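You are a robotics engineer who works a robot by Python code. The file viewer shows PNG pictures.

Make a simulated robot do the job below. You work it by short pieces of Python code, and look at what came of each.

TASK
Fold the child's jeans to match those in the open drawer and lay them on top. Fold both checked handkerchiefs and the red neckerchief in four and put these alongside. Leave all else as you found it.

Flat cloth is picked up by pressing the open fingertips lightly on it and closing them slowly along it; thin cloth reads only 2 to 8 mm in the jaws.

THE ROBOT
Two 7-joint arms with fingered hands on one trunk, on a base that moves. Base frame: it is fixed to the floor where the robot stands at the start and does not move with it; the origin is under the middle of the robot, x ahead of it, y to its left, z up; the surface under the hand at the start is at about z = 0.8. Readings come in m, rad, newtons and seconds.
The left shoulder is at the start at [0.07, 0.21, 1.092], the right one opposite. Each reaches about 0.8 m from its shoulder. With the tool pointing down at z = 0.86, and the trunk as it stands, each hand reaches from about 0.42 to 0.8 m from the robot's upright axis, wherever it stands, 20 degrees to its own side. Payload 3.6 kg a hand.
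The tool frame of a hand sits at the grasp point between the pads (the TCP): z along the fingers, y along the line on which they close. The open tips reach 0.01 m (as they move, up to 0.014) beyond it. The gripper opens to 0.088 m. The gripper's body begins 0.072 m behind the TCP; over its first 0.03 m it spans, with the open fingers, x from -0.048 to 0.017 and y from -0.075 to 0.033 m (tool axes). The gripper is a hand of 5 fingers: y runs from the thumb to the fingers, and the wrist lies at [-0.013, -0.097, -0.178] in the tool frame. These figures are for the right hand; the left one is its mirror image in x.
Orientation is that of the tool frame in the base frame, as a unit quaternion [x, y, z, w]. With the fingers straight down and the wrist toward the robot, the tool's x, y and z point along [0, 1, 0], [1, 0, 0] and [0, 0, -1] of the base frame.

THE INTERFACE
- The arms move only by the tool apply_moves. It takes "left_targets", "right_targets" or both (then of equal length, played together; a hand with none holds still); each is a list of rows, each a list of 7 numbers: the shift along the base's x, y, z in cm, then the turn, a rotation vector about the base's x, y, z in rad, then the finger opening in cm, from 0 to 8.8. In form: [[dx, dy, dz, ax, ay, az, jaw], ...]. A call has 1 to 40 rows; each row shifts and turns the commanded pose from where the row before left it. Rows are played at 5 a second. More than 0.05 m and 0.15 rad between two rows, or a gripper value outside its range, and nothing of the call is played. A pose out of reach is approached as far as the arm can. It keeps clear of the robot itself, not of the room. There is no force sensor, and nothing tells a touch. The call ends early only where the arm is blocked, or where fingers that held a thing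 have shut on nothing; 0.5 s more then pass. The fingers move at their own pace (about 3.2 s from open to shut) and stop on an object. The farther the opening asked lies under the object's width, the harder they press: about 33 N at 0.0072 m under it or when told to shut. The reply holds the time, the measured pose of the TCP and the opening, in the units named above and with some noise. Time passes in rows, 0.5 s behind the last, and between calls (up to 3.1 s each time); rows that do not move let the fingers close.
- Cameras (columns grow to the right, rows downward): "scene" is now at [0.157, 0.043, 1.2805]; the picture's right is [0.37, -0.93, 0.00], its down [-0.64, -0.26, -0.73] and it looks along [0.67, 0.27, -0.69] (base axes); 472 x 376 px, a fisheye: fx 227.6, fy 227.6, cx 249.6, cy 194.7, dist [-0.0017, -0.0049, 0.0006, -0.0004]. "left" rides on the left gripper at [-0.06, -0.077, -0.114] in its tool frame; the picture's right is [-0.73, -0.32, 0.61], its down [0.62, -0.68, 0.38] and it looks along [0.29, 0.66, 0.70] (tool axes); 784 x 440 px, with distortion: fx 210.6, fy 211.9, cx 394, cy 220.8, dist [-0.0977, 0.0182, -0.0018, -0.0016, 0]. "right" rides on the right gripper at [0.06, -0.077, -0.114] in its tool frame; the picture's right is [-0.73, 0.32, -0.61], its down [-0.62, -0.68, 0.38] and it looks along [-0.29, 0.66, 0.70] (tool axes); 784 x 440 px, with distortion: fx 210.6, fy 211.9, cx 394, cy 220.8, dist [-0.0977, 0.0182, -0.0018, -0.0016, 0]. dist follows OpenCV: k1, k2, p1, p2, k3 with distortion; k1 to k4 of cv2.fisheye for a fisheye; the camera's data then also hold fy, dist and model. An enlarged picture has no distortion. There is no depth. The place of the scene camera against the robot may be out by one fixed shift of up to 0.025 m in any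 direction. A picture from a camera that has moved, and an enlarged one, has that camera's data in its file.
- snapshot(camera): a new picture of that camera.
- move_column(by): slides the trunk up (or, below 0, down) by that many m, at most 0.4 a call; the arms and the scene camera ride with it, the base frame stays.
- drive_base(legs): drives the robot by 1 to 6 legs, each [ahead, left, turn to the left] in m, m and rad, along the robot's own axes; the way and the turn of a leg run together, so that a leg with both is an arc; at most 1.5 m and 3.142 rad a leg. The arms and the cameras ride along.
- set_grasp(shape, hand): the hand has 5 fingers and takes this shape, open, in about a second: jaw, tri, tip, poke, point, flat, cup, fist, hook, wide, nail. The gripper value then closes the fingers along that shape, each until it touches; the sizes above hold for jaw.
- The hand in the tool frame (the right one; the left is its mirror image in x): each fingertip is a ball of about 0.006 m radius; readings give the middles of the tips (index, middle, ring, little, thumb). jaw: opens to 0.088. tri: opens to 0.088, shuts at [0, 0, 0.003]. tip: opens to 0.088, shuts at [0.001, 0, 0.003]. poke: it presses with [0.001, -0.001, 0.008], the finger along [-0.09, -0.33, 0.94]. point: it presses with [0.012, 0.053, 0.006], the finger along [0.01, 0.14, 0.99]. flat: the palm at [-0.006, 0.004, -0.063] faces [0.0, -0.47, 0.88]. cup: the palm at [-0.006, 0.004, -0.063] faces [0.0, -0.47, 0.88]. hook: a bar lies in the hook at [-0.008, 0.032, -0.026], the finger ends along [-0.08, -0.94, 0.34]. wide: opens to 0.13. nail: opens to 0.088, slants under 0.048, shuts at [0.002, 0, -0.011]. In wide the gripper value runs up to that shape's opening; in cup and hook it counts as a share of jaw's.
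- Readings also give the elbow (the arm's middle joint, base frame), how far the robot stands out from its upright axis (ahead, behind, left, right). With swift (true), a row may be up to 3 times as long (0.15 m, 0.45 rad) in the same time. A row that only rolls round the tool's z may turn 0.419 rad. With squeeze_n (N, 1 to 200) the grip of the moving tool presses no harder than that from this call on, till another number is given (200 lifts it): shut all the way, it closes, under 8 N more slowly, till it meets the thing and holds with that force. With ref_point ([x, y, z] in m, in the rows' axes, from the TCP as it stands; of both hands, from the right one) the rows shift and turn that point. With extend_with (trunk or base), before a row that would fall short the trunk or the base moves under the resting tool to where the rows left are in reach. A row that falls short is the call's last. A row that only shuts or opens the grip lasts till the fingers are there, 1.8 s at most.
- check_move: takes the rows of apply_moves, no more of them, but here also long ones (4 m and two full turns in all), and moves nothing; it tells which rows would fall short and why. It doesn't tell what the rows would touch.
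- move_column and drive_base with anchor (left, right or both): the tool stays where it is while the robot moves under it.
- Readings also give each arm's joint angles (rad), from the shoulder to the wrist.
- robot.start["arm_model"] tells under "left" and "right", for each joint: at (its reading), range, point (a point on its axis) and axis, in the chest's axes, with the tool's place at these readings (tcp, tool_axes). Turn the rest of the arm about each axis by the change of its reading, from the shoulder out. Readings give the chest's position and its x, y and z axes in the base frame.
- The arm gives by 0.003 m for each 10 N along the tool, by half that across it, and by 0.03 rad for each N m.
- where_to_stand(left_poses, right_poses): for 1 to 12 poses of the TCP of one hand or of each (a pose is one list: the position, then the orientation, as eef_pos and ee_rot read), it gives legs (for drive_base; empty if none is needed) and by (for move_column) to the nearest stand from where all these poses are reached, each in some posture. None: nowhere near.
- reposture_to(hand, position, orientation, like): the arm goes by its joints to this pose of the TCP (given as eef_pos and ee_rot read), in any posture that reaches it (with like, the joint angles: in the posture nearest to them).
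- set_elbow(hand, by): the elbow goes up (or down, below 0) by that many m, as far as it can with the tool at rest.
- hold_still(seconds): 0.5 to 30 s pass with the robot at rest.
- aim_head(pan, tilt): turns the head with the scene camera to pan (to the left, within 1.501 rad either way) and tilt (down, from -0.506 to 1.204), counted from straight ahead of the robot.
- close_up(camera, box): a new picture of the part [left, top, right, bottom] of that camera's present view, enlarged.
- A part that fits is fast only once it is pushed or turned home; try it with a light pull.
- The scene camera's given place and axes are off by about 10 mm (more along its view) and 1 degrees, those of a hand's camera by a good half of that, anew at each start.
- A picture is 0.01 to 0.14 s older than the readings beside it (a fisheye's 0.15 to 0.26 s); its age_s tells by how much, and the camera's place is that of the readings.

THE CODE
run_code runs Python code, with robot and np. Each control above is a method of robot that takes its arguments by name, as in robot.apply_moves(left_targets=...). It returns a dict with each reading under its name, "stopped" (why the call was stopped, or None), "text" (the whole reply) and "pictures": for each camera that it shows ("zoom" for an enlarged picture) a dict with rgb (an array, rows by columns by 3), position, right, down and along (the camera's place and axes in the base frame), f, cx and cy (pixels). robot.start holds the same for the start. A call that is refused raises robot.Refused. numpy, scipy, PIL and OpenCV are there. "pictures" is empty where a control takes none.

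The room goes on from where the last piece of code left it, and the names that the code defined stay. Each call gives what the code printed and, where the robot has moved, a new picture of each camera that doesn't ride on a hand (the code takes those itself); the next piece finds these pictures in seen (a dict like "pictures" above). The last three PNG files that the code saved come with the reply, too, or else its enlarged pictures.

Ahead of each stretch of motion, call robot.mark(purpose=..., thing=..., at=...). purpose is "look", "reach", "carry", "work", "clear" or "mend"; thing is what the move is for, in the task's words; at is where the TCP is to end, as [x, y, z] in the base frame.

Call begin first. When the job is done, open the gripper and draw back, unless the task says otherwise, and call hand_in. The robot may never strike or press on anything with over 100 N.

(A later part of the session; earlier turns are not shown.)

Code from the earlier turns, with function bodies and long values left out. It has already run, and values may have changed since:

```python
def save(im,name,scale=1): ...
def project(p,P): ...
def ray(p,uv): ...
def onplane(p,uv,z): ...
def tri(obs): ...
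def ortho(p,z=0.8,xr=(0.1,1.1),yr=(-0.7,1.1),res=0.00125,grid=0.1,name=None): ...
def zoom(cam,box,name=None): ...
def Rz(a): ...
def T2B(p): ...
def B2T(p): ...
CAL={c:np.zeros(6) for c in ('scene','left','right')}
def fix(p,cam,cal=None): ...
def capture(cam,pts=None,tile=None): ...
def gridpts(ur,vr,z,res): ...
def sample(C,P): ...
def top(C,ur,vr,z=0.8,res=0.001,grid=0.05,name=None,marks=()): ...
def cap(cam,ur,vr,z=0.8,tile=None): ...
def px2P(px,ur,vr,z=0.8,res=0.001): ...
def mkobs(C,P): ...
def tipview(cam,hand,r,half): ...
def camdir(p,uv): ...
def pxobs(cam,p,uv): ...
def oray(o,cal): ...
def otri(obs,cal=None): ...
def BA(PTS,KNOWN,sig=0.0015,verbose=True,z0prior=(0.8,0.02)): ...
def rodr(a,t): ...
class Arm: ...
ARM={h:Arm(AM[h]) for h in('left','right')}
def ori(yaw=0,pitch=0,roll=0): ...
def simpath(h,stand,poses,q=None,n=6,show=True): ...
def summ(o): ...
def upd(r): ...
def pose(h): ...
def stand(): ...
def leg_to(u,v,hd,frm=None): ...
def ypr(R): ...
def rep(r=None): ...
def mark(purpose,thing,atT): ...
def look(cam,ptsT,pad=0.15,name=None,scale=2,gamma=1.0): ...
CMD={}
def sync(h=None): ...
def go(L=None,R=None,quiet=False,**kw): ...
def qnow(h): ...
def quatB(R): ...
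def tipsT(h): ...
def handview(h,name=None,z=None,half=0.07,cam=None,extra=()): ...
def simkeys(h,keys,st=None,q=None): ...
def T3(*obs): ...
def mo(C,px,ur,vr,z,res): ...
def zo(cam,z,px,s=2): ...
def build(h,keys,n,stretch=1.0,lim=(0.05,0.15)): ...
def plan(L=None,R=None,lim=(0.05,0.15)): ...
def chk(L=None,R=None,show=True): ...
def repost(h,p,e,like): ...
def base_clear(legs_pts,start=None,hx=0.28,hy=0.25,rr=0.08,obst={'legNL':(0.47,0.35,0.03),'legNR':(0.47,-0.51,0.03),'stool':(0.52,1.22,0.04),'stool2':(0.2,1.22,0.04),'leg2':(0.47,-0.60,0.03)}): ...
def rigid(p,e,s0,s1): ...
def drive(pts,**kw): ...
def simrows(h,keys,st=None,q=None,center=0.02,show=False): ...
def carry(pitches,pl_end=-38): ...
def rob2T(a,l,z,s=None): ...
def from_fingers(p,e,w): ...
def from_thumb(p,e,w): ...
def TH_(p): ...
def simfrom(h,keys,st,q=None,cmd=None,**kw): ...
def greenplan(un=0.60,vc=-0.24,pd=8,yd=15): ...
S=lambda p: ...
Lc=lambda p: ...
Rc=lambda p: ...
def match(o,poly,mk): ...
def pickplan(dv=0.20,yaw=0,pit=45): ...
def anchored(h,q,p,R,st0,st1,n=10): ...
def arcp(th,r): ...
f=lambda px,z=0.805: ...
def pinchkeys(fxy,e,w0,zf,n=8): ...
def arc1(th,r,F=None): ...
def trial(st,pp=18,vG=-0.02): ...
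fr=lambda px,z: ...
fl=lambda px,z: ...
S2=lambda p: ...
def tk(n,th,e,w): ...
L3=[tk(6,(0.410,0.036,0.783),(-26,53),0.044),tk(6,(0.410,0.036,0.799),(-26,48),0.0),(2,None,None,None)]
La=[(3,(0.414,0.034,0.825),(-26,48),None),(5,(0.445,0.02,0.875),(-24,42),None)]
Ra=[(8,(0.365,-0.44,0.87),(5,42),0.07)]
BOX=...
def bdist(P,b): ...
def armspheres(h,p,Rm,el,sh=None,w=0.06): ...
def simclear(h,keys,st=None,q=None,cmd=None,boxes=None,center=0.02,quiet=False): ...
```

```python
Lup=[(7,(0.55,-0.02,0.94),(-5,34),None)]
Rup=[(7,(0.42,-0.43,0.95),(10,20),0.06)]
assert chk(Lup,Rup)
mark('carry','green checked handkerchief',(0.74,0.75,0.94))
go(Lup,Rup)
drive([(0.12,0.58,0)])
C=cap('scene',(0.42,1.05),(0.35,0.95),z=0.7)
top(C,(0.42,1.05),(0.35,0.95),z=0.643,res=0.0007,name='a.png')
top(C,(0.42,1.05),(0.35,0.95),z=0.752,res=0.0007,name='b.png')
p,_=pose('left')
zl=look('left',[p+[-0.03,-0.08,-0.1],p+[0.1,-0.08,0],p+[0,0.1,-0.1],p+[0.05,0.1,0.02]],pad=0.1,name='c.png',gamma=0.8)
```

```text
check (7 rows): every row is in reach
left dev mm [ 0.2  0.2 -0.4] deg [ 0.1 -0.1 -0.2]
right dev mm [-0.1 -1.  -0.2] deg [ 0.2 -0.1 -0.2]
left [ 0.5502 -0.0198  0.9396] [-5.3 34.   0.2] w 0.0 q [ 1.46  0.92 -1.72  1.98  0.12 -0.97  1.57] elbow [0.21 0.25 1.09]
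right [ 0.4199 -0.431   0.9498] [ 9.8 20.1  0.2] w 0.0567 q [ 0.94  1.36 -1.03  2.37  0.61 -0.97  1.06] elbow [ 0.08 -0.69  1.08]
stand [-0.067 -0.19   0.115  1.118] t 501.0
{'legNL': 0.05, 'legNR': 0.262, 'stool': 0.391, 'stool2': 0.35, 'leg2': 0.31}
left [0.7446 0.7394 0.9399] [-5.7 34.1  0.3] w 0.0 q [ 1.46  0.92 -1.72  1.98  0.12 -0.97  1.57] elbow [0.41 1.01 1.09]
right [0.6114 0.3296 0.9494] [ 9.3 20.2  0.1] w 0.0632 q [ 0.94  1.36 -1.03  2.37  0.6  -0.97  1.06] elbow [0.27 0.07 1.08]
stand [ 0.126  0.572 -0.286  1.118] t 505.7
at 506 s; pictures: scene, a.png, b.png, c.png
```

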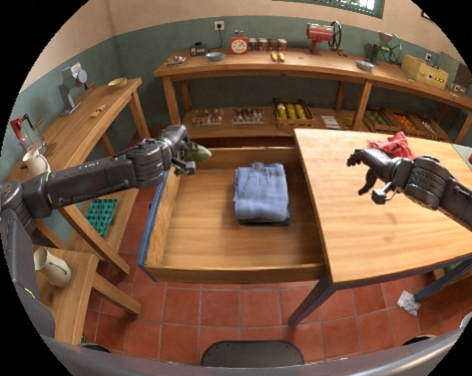

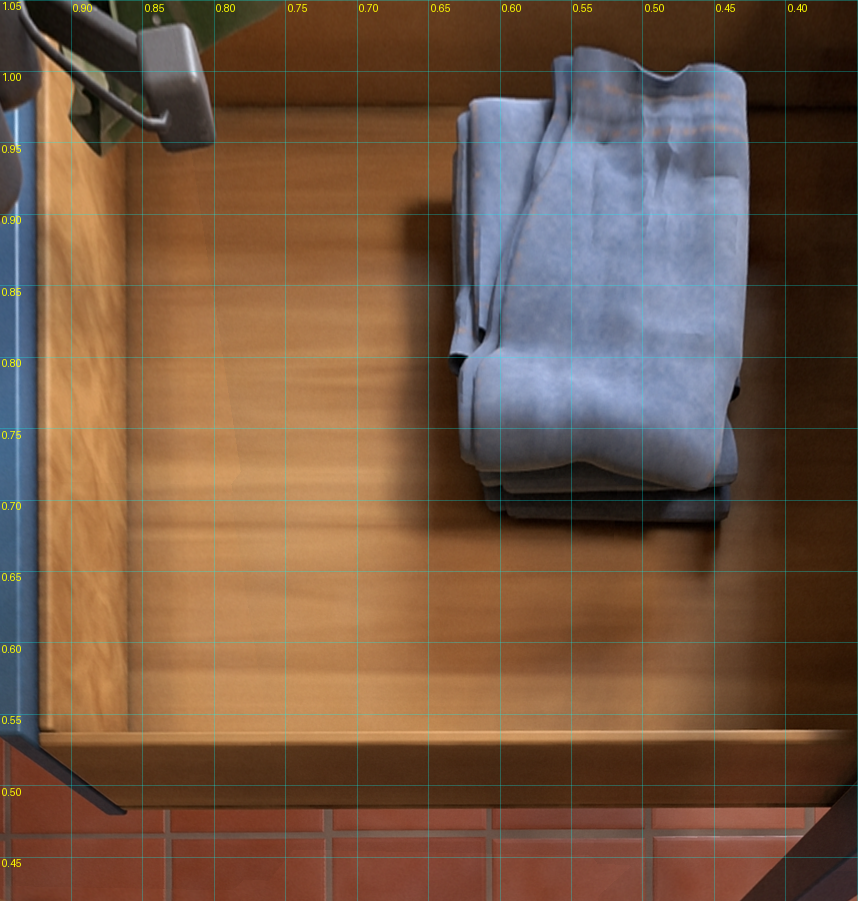

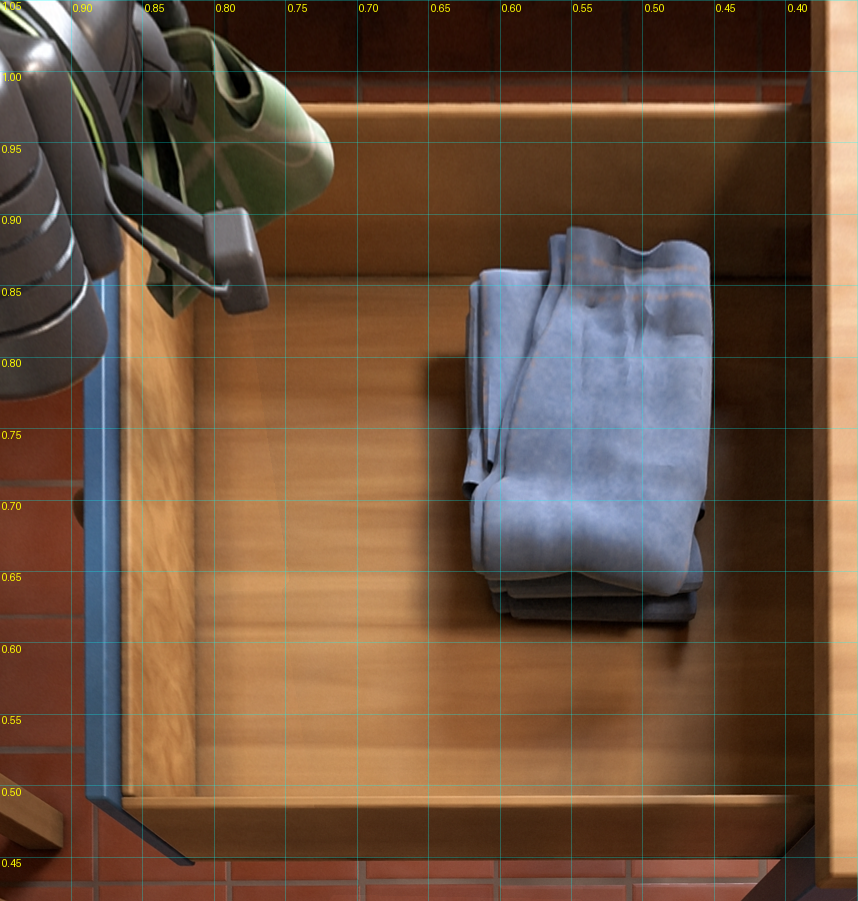

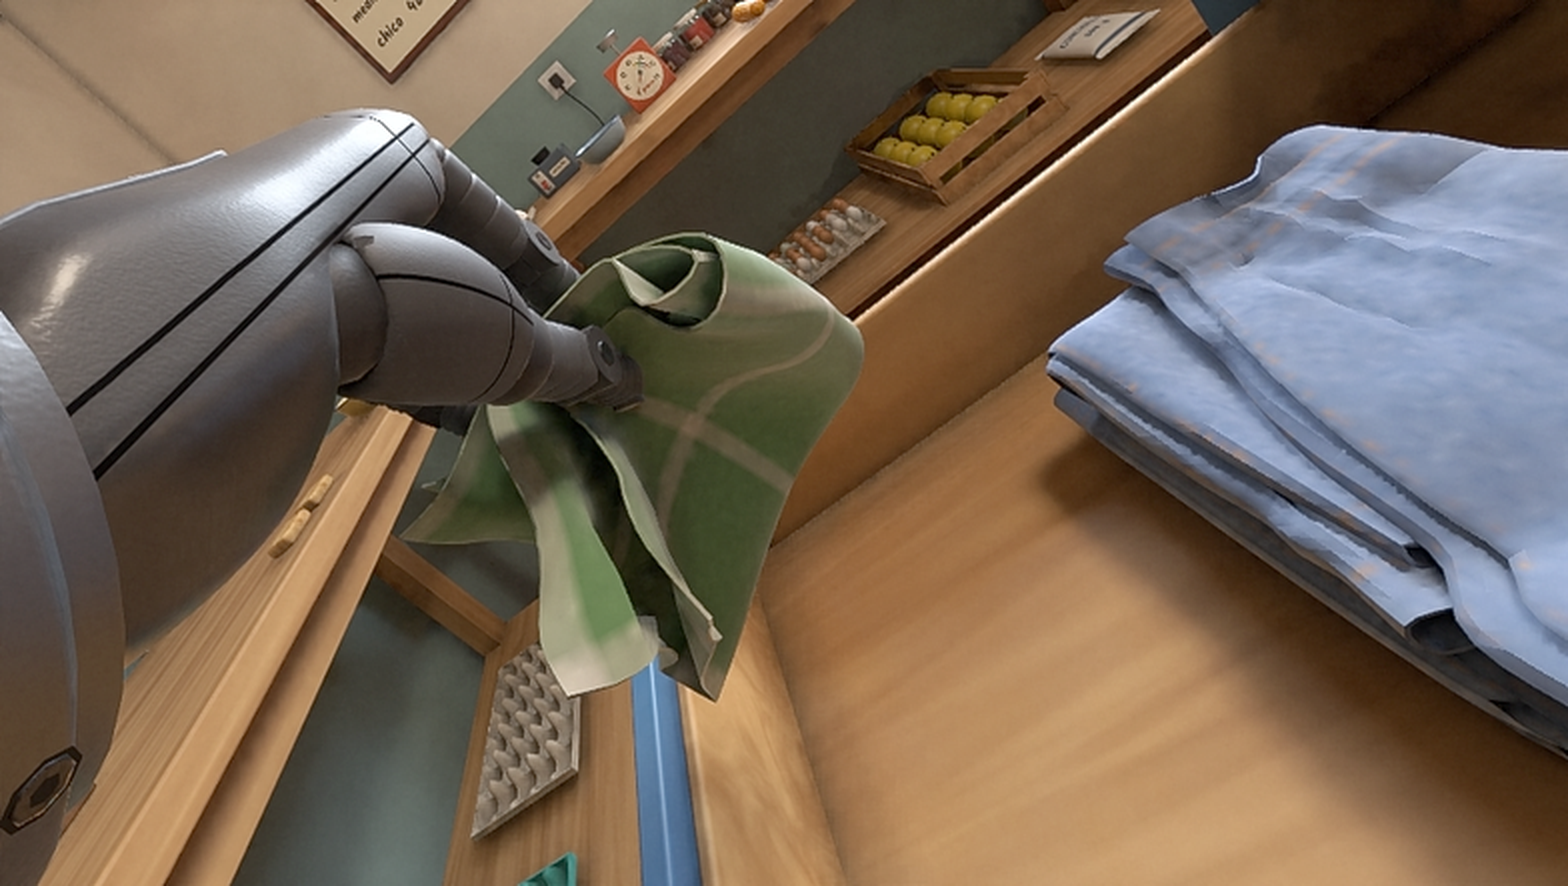

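```python
p,_=pose('left')
zs=look('scene',[p+[-0.03,-0.08,-0.12],p+[0.1,-0.08,0],p+[0,0.1,-0.12],p+[0.05,0.1,0.02]],pad=0.05,name='a.png',gamma=0.8)
```

```text
at 506 s; pictures: a.png
```

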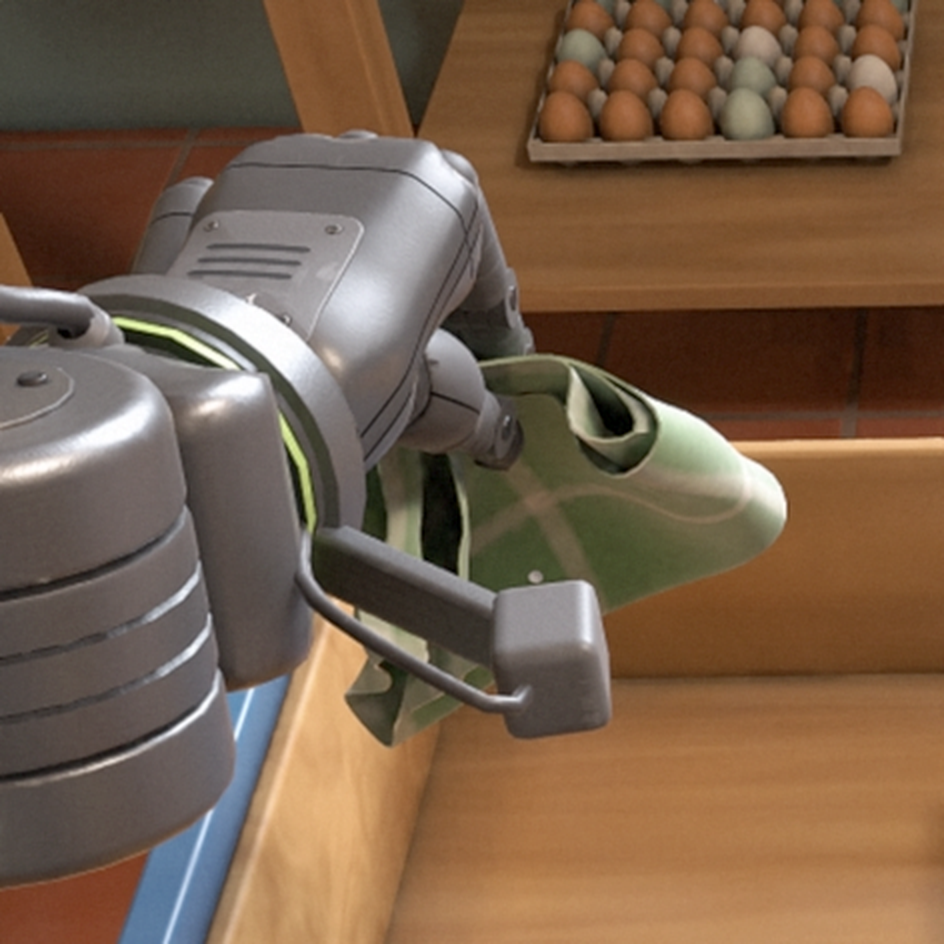

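```python
p,_=pose('left')
for nm,a,b in [('farR',(787,510),(862,355)),('farL',(390,745),(715,698)),('spine near',(655,440),(722,290)),('c3',(345,605),(570,695)),('c4',(465,655),(720,638)),('c4b',(415,650),(720,638)),('cross',(535,503),(693,427))]:
    X,e=T3(S(a),Lc(b)); print(nm,(X-p).round(3),e, round(np.linalg.norm(X-p),3))
for nm,b,L in [('c3',(570,695),0.085),('c4',(720,638),0.08),('c2',(403,540),0.085),('c1',(422,488),0.085)]:
    o,d=oray(Lc(b),CAL); o2=B2T(o); d=B2T(o+d)-o2
    ts=np.linspace(0.05,0.3,251); P=o2+ts[:,None]*d; r=np.linalg.norm(P-p,axis=1)
    idx=[i for i in range(1,251) if (r[i]-L)*(r[i-1]-L)<0]
    print(nm,'min',r.min().round(3),(P[r.argmin()]-p).round(3),[(P[i]-p).round(3) for i in idx])
```

```text
farR [ 0.082 -0.046 -0.101] [3.1 3.1] 0.138
farL [-0.013  0.047 -0.096] [0. 0.] 0.107
spine near [-0.003 -0.034 -0.007] [1.3 1.3] 0.035
c3 [-0.061  0.025 -0.014] [5.1 5.1] 0.067
c4 [-0.061  0.001 -0.024] [2.6 2.6] 0.065
c4b [-0.027  0.025 -0.058] [6.2 6.2] 0.068
cross [ 0.023  0.005 -0.046] [0.2 0.2] 0.052
c3 min 0.069 [-0.056  0.032 -0.025] [array([-0.084,  0.003,  0.003]), array([-0.026,  0.062, -0.053])]
c4 min 0.064 [-0.048  0.008 -0.041] [array([-0.078, -0.011, -0.009]), array([-0.018,  0.028, -0.073])]
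c2 min 0.06 [-0.038  0.044  0.012] [array([-0.08 ,  0.005,  0.029]), array([ 0.004,  0.085, -0.005])]
c1 min 0.051 [-0.028  0.04   0.014] [array([-0.079, -0.001,  0.031]), array([ 0.023,  0.082, -0.003])]
at 506 s; pictures: none, as the robot has not moved
```

```python
BOX['near']=((0.478,0.39,0.62),(0.494,0.885,0.752)); BOX['far']=((0.972,0.39,0.62),(0.99,0.885,0.752))
for uf,pf in [(0.63,8),(0.63,14),(0.64,14),(0.65,18)]:
    K=[(7,(uf+0.115,0.77,0.775),(0,34),None),(2,(uf+0.11,0.77,0.742),(0,32),None),(3,(uf+0.06,0.755,0.722),(0,24),None),(3,(uf+0.022,0.738,0.692),(0,pf+3),None),(3,(uf,0.722,0.661),(0,pf),None),(5,(uf-0.008,0.722,0.663),(0,pf),0.04),(5,(uf-0.01,0.722,0.80),(0,pf),0.05)]
    print(uf,pf); simclear('left',K)
```

```text
0.63 8
left [ 0.13  0.57 -0.29  1.12] err 0.000 margin 0.19 j6 q6 -1.22..-0.88 q [ 1.18  0.88 -1.67  2.11  0.34 -1.22  1.52] el [0.4  1.   1.03] {'near': (0.007, 'cam', 22), 'front': (0.04, 'palm', 8)}
0.63 14
left [ 0.13  0.57 -0.29  1.12] err 0.000 margin 0.17 j6 q6 -1.24..-0.88 q [ 1.1   0.89 -1.64  2.14  0.16 -1.24  1.57] el [0.39 1.   1.02] {'near': (-0.008, 'cam', 22), 'front': (0.04, 'palm', 8)}
0.64 14
left [ 0.13  0.57 -0.29  1.12] err 0.000 margin 0.19 j6 q6 -1.22..-0.85 q [ 1.12  0.88 -1.65  2.1   0.18 -1.22  1.56] el [0.39 1.   1.02] {'near': (0.001, 'cam', 22), 'front': (0.04, 'palm', 8)}
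0.65 18
left [ 0.13  0.57 -0.29  1.12] err 0.000 margin 0.20 j6 q6 -1.21..-0.82 q [ 1.07  0.87 -1.63  2.08  0.08 -1.21  1.58] el [0.39 1.   1.01] {'near': (0.001, 'wrist', 19), 'front': (0.04, 'palm', 8)}
at 506 s; pictures: none, as the robot has not moved
```

```python
uf=0.633
K1=[(7,(uf+0.115,0.766,0.78),(0,36),None),(3,(uf+0.11,0.766,0.740),(0,34),None),(4,(uf+0.065,0.753,0.722),(0,28),None)]
K2=[(4,(uf+0.025,0.735,0.692),(0,17),None),(4,(uf,0.718,0.662),(0,9),None)]
simclear('left',K1+K2)
assert chk(K1+K2,None)
mark('carry','green checked handkerchief',K2[-1][1])
go(K1,None)
p,_=pose('left')
zs=look('scene',[p+[-0.05,-0.08,-0.08],p+[0.12,-0.08,-0.08],p+[-0.05,0.1,-0.08],p+[0.1,0.1,0.02]],pad=0.05,name='a.png',gamma=0.8)
zl=look('left',[p+[-0.03,-0.08,-0.08],p+[0.1,-0.08,0],p+[0,0.1,-0.08],p+[0.05,0.1,0.02]],pad=0.1,name='c.png',gamma=0.8)
```

```text
left [ 0.13  0.57 -0.29  1.12] err 0.000 margin 0.42 j6 q6 -1.00..-0.89 q [ 0.94  0.71 -1.74  1.71  0.03 -1.    1.69] el [0.4  0.96 0.97] {'near': (0.014, 'cam', 21), 'front': (0.042, 'palm', 9)}
check (22 rows): every row is in reach
left dev mm [ 0.5  0.7 -0.7] deg [-0.1 -0.1 -0.2]
left [0.6985 0.7537 0.7213] [-0.2 28.1 -0.1] w 0.0 q [ 1.03  0.78 -1.8   1.71 -0.32 -0.99  1.92] elbow [0.4  0.98 0.99]
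right [0.6115 0.3303 0.9494] [ 9.3 20.2  0.1] w 0.0632 q [ 0.94  1.36 -1.03  2.37  0.6  -0.97  1.06] elbow [0.27 0.07 1.08]
stand [ 0.126  0.572 -0.286  1.118] t 508.9
at 509 s; pictures: scene, a.png, c.png
```

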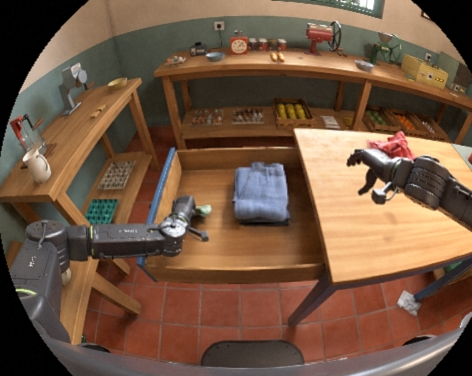

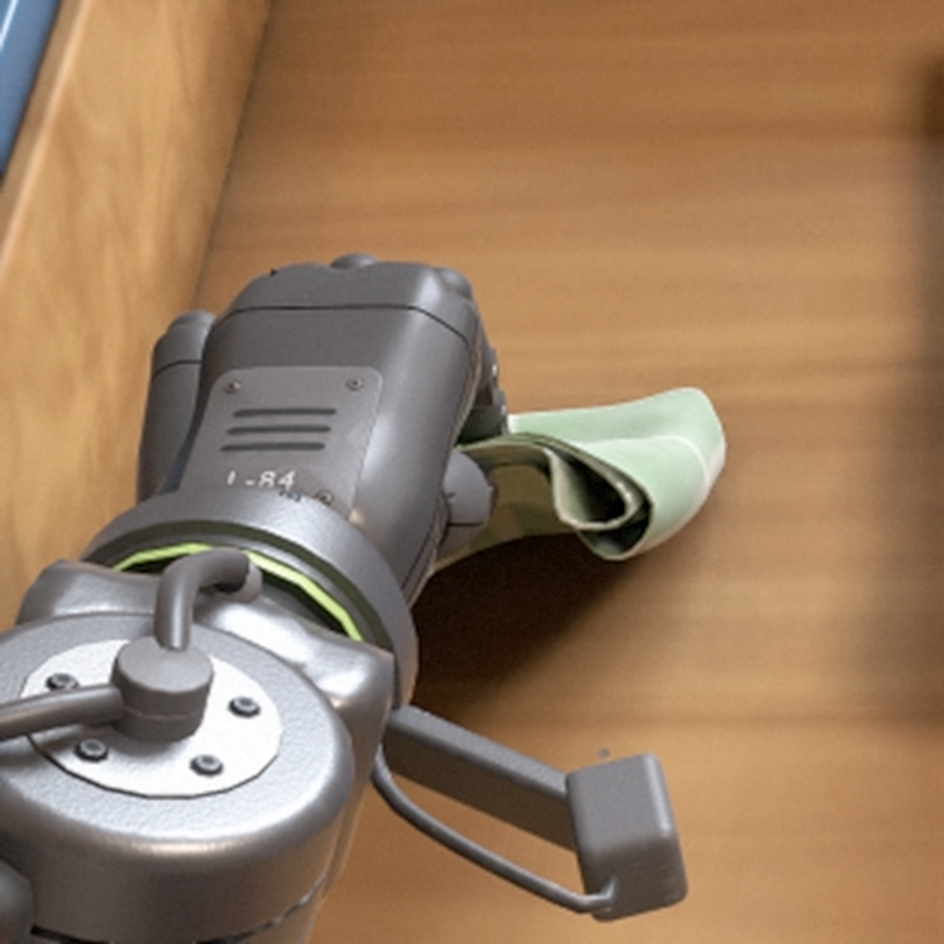

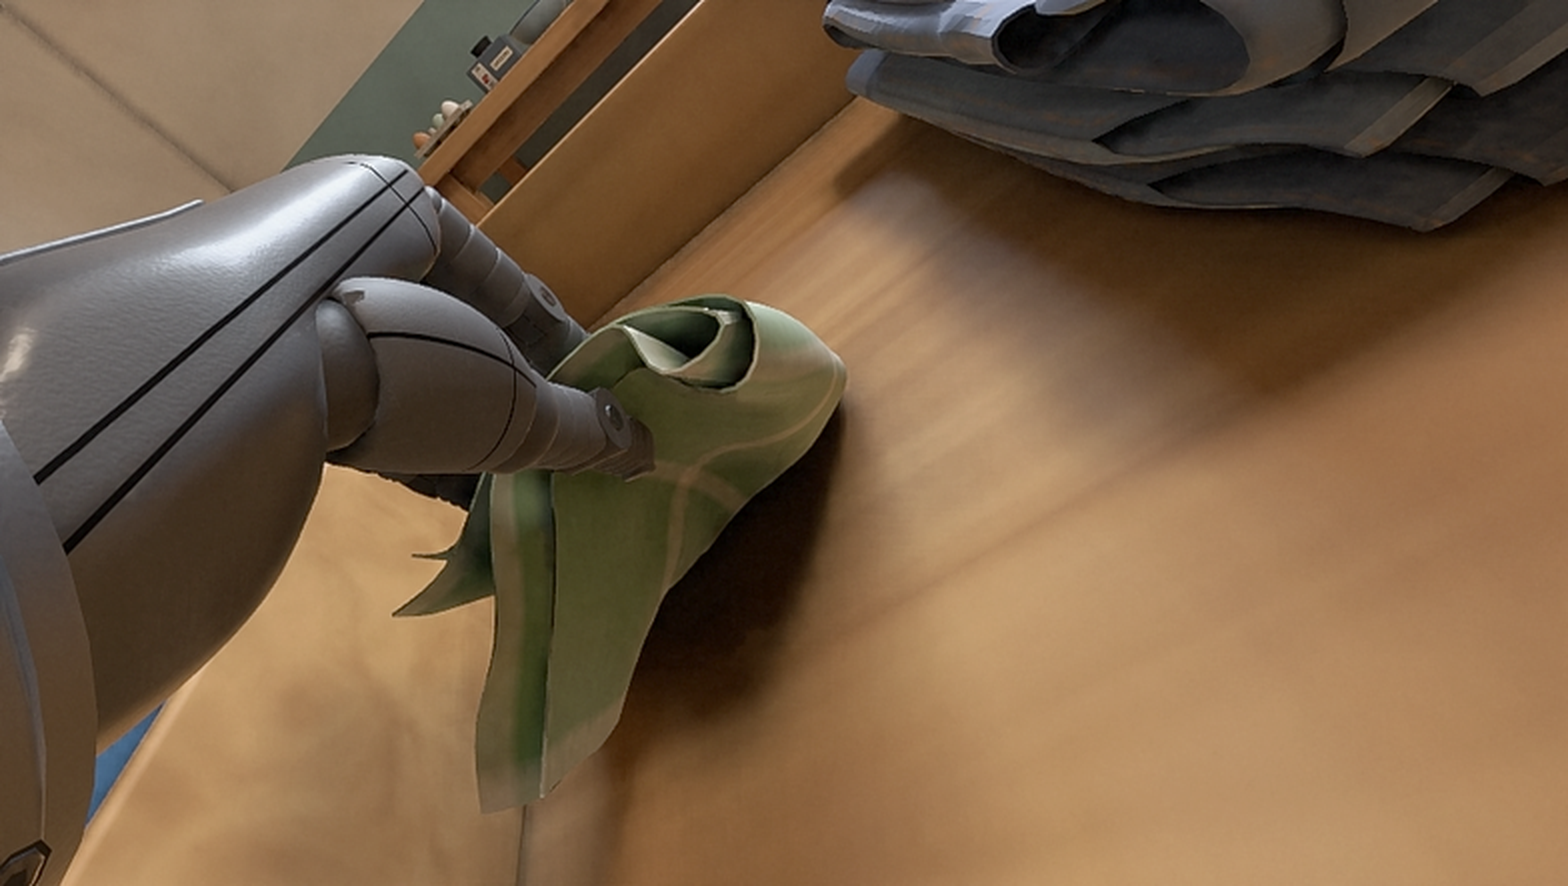

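```python
go(K2,None)
p,_=pose('left')
zs=look('scene',[p+[-0.05,-0.08,-0.02],p+[0.12,-0.08,-0.02],p+[-0.05,0.1,-0.02],p+[0.12,0.1,0.02]],pad=0.05,name='a.png',gamma=0.8)
zl=look('left',[p+[-0.03,-0.08,-0.02],p+[0.1,-0.08,0],p+[-0.03,0.1,-0.02],p+[0.05,0.1,0.02]],pad=0.1,name='c.png',gamma=0.7)
print(tipsT('left').round(3))
```

```text
left dev mm [0.4 0.9 1.6] deg [ 0.2 -0.3 -0. ]
left [0.6334 0.7189 0.6636] [-0.1  9.3  0.2] w 0.0 q [ 1.02  0.7  -1.84  1.73  0.03 -1.02  1.77] elbow [0.41 0.96 0.98]
right [0.6112 0.33   0.9495] [ 9.3 20.2  0.1] w 0.0632 q [ 0.94  1.36 -1.03  2.37  0.6  -0.96  1.06] elbow [0.27 0.07 1.08]
stand [ 0.126  0.572 -0.286  1.119] t 510.9
[[0.641 0.716 0.66 ]
 [0.638 0.729 0.661]
 [0.634 0.742 0.663]
 [0.631 0.755 0.673]
 [0.627 0.72  0.658]]
at 511 s; pictures: scene, a.png, c.png
```

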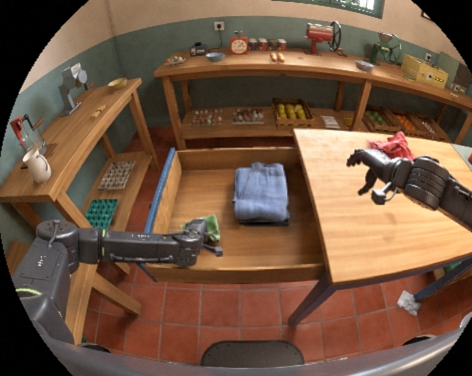

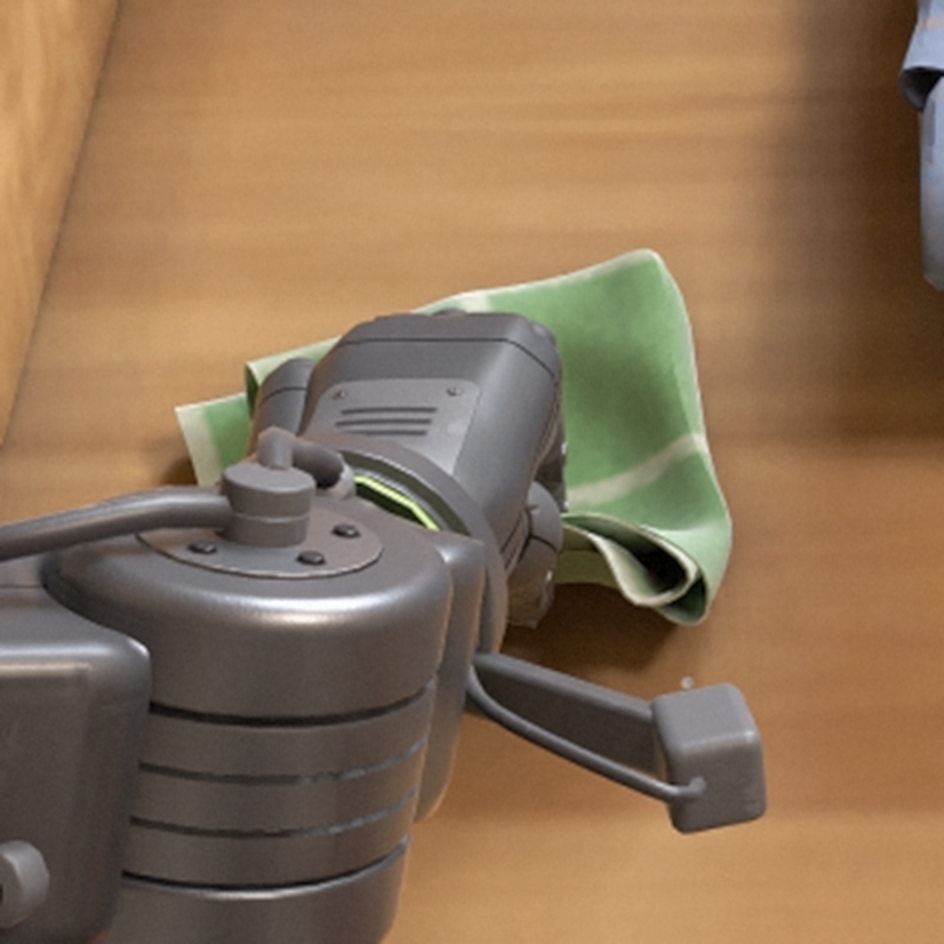

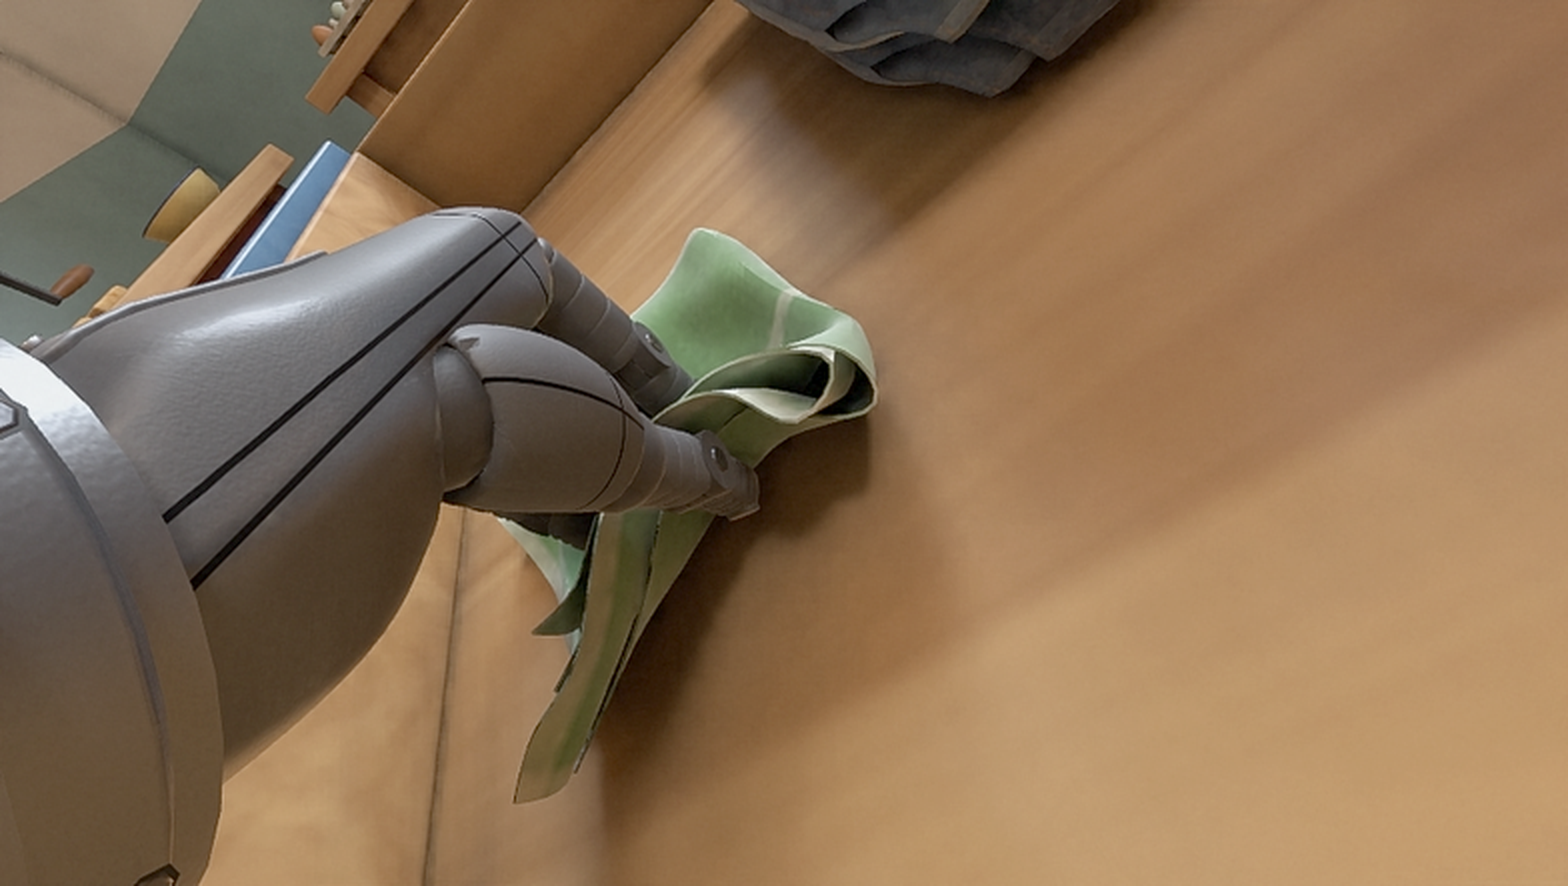

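```python
K3=[(5,(0.628,0.718,0.667),(0,7),0.022),(8,(0.626,0.718,0.671),(0,6),0.066),(3,(0.626,0.718,0.70),(0,6),0.07),(5,(0.64,0.72,0.83),(0,8),0.07)]
K4=[(5,(0.62,0.76,0.94),(-5,15),0.06)]
simclear('left',K3+K4)
assert chk(K3+K4,None)
mark('clear','green checked handkerchief',K4[-1][1])
go(K3+K4,None)
zs=look('scene',[(0.56,0.64,0.643),(0.76,0.64,0.643),(0.56,0.86,0.643),(0.76,0.86,0.643)],pad=0.05,name='a.png',gamma=0.8)
zl=look('left',[(0.56,0.64,0.643),(0.76,0.64,0.643),(0.56,0.86,0.643),(0.76,0.86,0.643)],pad=0.05,name='c.png',gamma=0.8)
C=cap('scene',(0.5,0.8),(0.6,0.88),z=0.65)
top(C,(0.5,0.8),(0.6,0.88),z=0.65,res=0.0004,name='b.png')
```

```text
left [ 0.13  0.57 -0.29  1.12] err 0.000 margin 0.18 j6 q6 -1.24..-0.99 q [ 1.5   1.13 -1.62  2.33  0.6  -1.18  1.33] el [0.35 1.05 1.11] {'near': (0.014, 'cam', 0), 'front': (np.float64(0.07), 'fore', 0)}
check (26 rows): every row is in reach
left dev mm [ 0.6  0.8 -0.1] deg [ 0.1  0.2 -0.1]
left [0.6206 0.7608 0.9399] [-5.2 14.8  0.1] w 0.0616 q [ 1.54  1.13 -1.66  2.34  0.6  -1.19  1.35] elbow [0.36 1.05 1.11]
right [0.6115 0.3305 0.9495] [ 9.3 20.2  0.1] w 0.0632 q [ 0.94  1.36 -1.03  2.37  0.61 -0.97  1.06] elbow [0.27 0.07 1.08]
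stand [ 0.126  0.572 -0.286  1.118] t 517.0
at 517 s; pictures: scene, a.png, c.png, b.png
```

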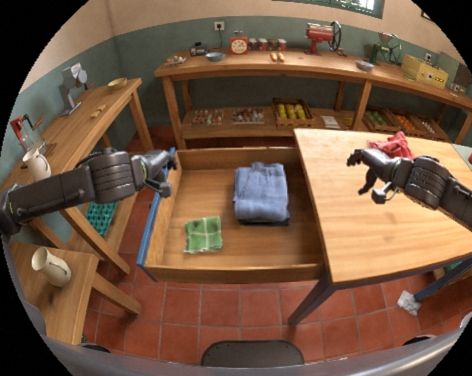

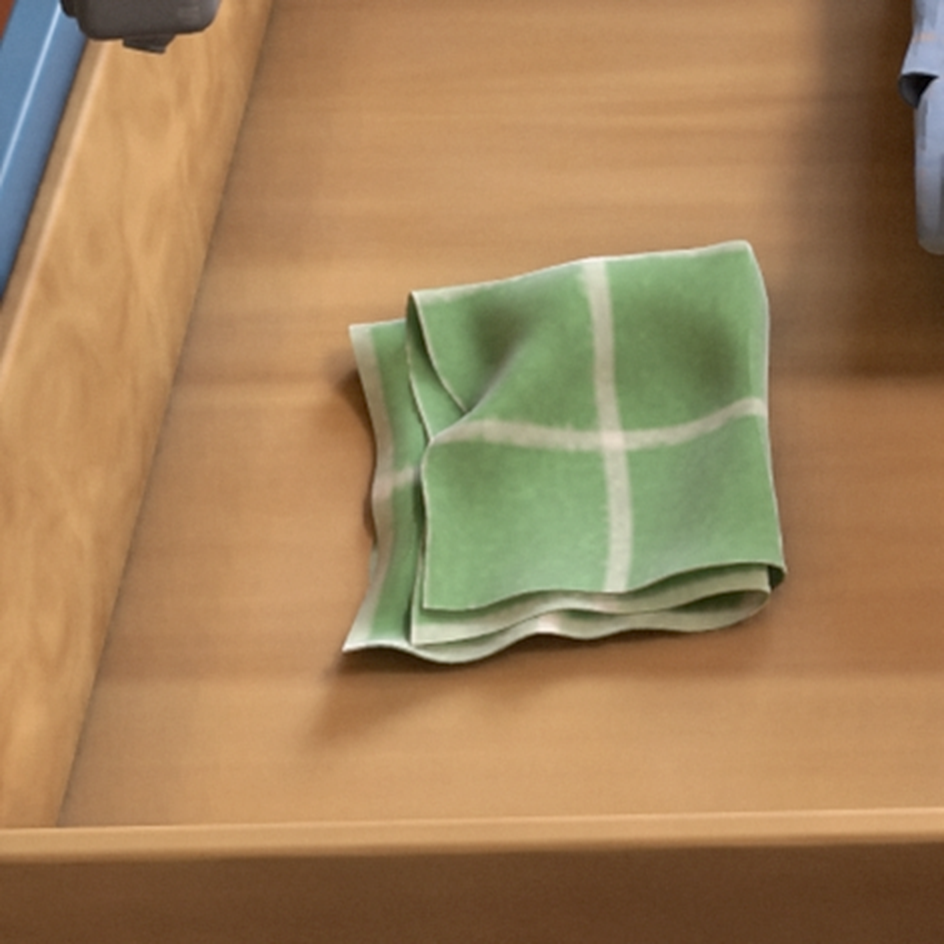

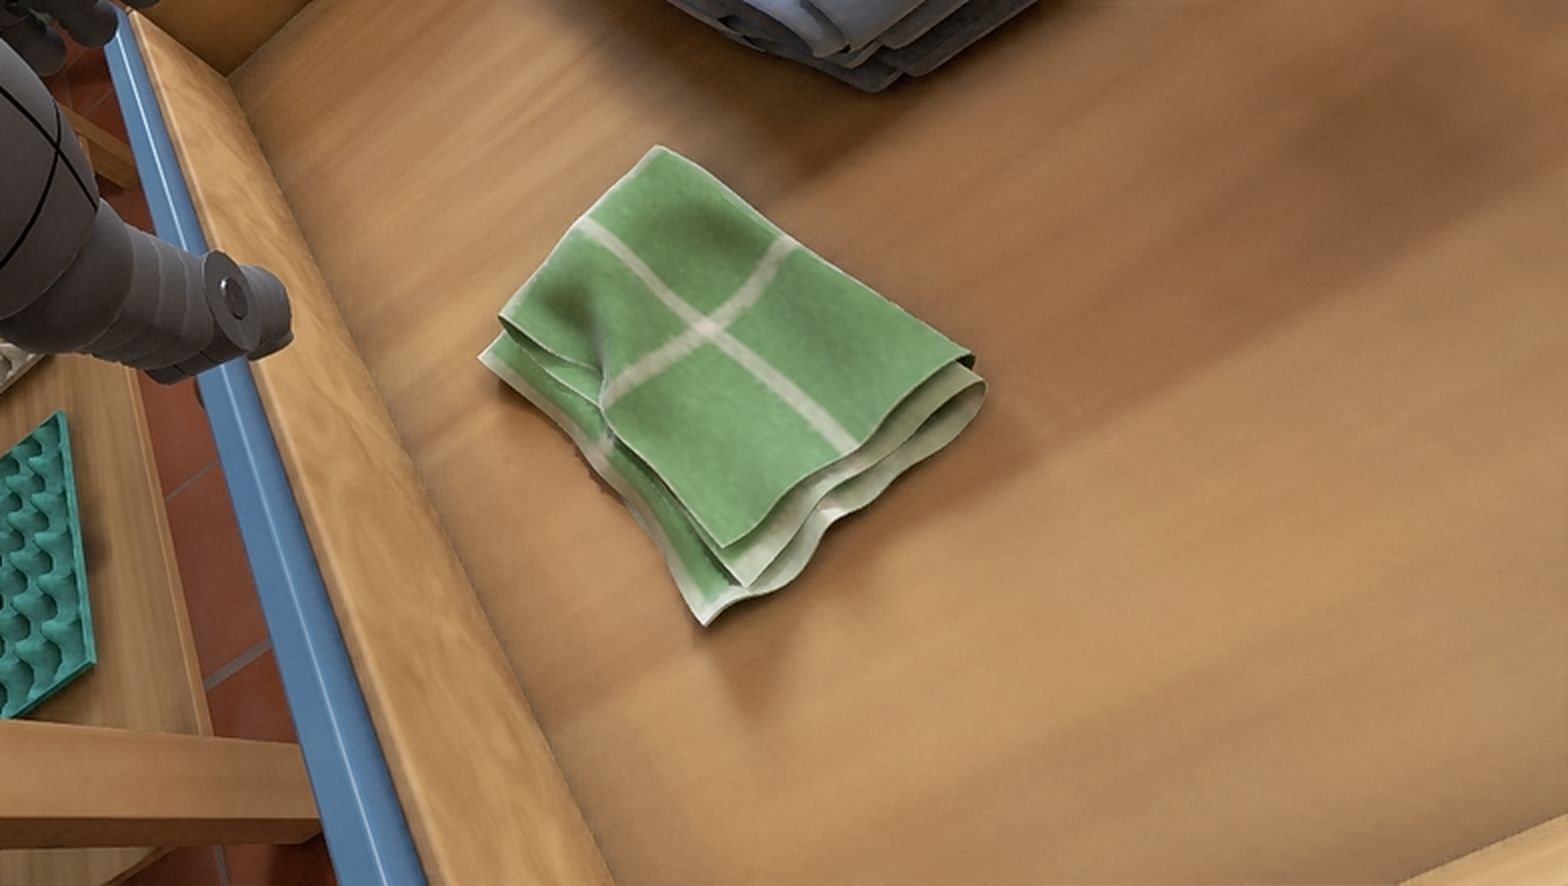

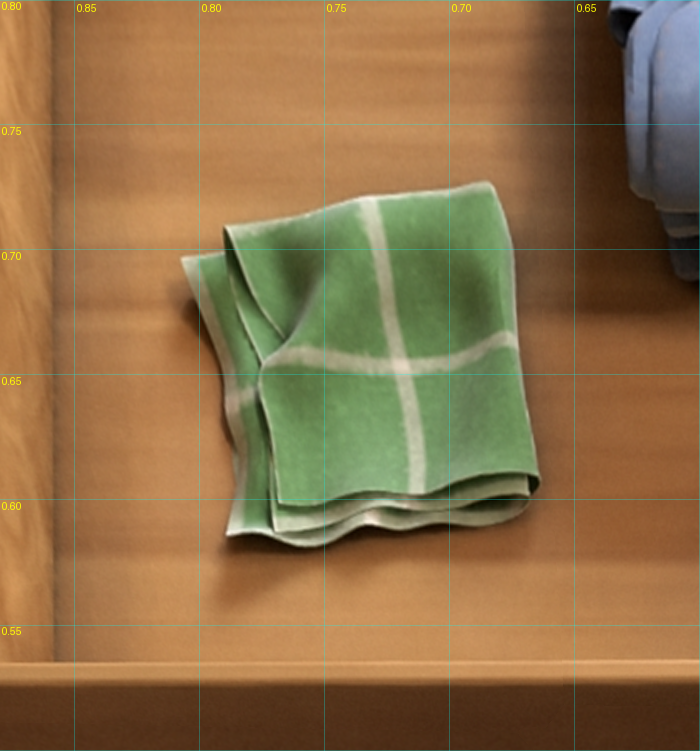

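```python
mark('mend','white checked handkerchief',(0.40,-0.44,0.02))
drive([(-0.13,-0.20,0)])
zs=look('scene',[(0.32,-0.32,0.0),(0.56,-0.32,0.0),(0.32,-0.56,0.0),(0.56,-0.56,0.0)],pad=0.05,name='a.png',gamma=0.8)
zs_hi=zs
zr=look('right',[(0.32,-0.32,0.0),(0.56,-0.32,0.0),(0.32,-0.56,0.0),(0.56,-0.56,0.0)],pad=0.05,name='b.png',gamma=0.8)
```

```text
{'legNL': 0.045, 'legNR': 0.314, 'stool': 0.412, 'stool2': 0.373, 'leg2': 0.351}
left [ 0.3594 -0.0113  0.9397] [-5.2 14.8  0.1] w 0.0616 q [ 1.54  1.13 -1.66  2.35  0.6  -1.19  1.35] elbow [0.1  0.28 1.11]
right [ 0.3508 -0.4416  0.9495] [ 9.3 20.2  0.1] w 0.0632 q [ 0.94  1.36 -1.03  2.37  0.6  -0.97  1.06] elbow [ 0.01 -0.7   1.08]
stand [-0.134 -0.194 -0.458  1.118] t 521.8
at 522 s; pictures: scene, a.png, b.png
```

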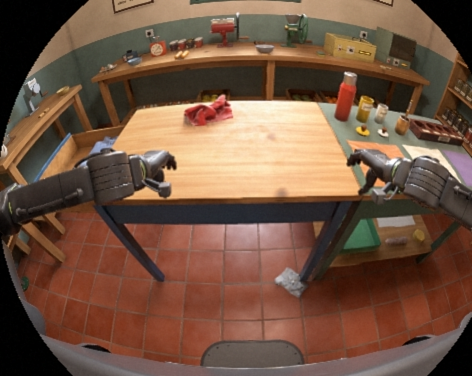

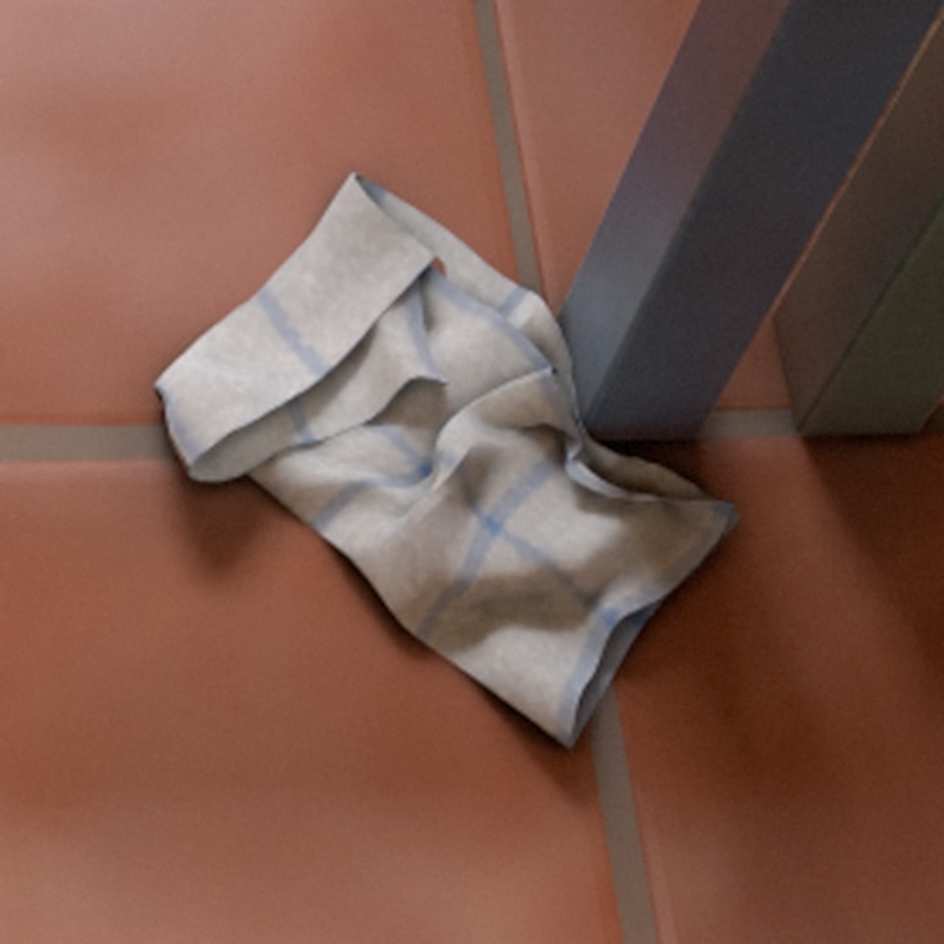

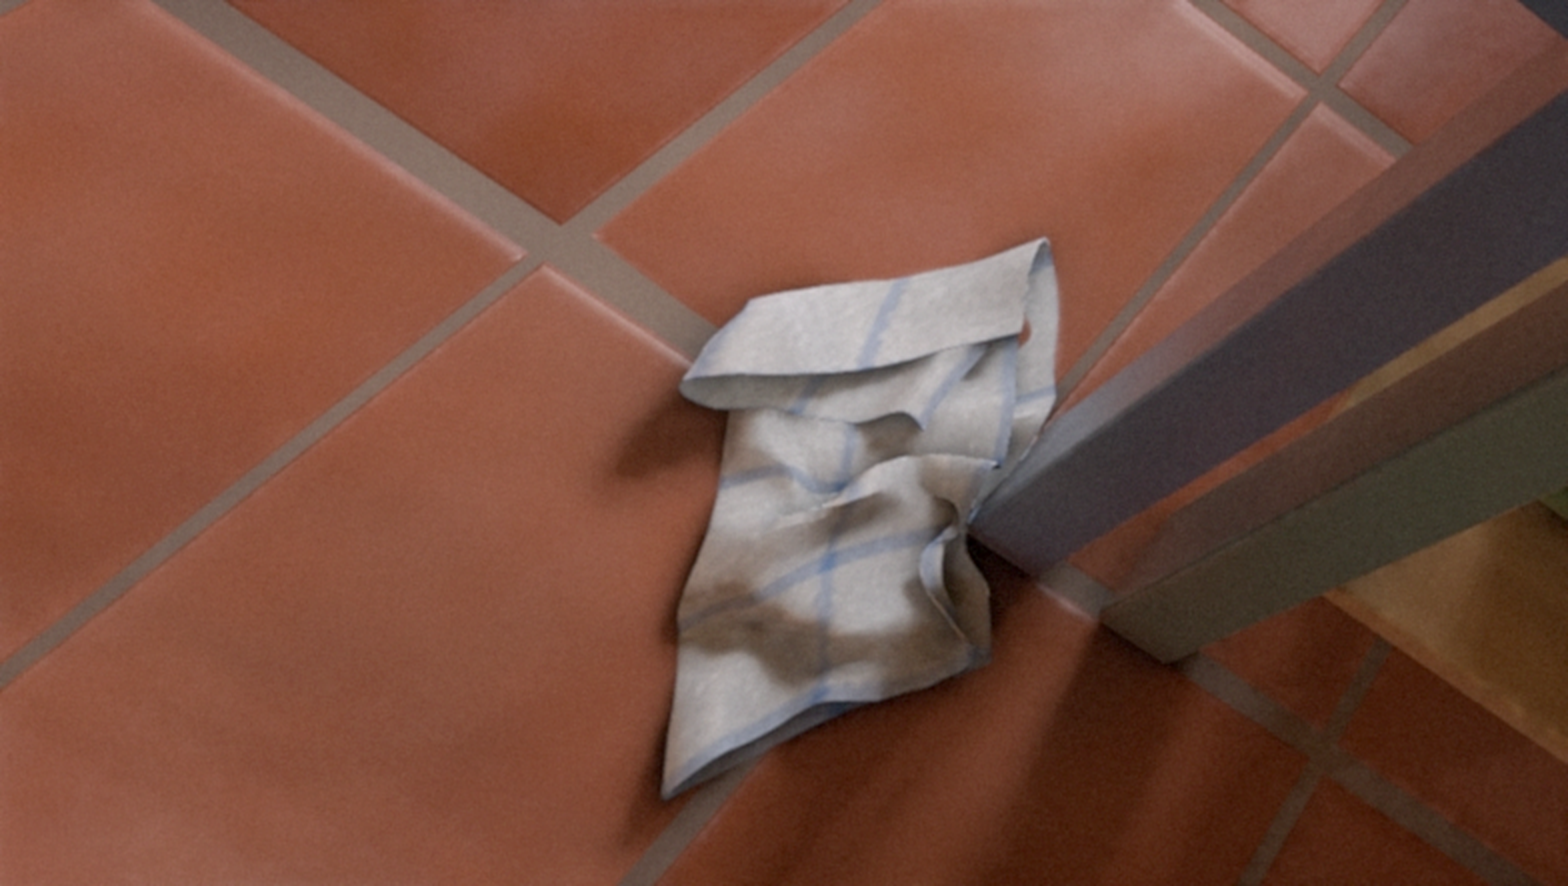

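```python
Lk=[(6,(0.325,0.02,0.88),(-10,12),0.04)]
Rk=[(6,(0.31,-0.44,0.80),(30,15),0.06)]
BOX['top']=((0.424,-1.5,0.66),(1.047,0.39,0.80))
q1,c1=simclear('left',Lk,boxes={'top':BOX['top']}); q2,c2=simclear('right',Rk,boxes={'top':BOX['top']})
for zc in (0.66,0.60,0.55):
    st=(*stand()[:3],zc); dz=np.array([0,0,zc-stand()[3]])
    simclear('right',[(8,(0.43,-0.42,0.08),(50,30),0.06),(5,(0.46,-0.39,0.02),(50,30),0.06)],st=st,q=q2,cmd=[c2[0]+dz,c2[1],0.06],boxes={'leg':((0.438,-0.535,0),(0.49,-0.485,0.7)),'leg2':((0.438,-0.62,0),(0.49,-0.565,0.7)),'top':BOX['top']})
print(chk(Lk,Rk))
```

```text
left [-0.13 -0.19 -0.46  1.12] err 0.000 margin 0.14 j4 q6 -1.17..-0.98 q [ 1.42  1.28 -1.75  2.37  0.47 -0.98  1.29] el [0.05 0.3  1.1 ] {}
right [-0.13 -0.19 -0.46  1.12] err 0.000 margin 0.17 j4 q6 -0.88..-0.41 q [ 0.71  1.37 -1.26  2.15  0.5  -0.41  0.78] el [-0.01 -0.7   1.06] {'top': (0.068, 'little', 5)}
right [-0.13 -0.19 -0.46  0.66] err 0.086 margin 0.00 j4 q6 -0.33..1.03 q [ 0.68  0.17 -1.88  0.03  0.6   0.84  0.72] el [ 0.12 -0.43  0.42] {'leg': (-0.015, 'palm', 9), 'leg2': (0.038, 'cuff', 9)}
right [-0.13 -0.19 -0.46  0.6 ] err 0.058 margin 0.30 j4 q6 -0.33..0.90 q [ 0.85  0.29 -2.22  0.33  0.92  0.88  0.68] el [ 0.15 -0.47  0.39] {'leg': (-0.015, 'palm', 9), 'leg2': (0.038, 'cuff', 9)}
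right [-0.13 -0.19 -0.46  0.55] err 0.018 margin 0.31 j4 q6 -0.34..0.87 q [ 0.89  0.36 -2.09  0.39  0.74  0.84  0.74] el [ 0.15 -0.49  0.35] {'leg': (-0.015, 'palm', 9), 'leg2': (0.038, 'cuff', 9)}
check (6 rows): every row is in reach
True
at 522 s; pictures: scene
```

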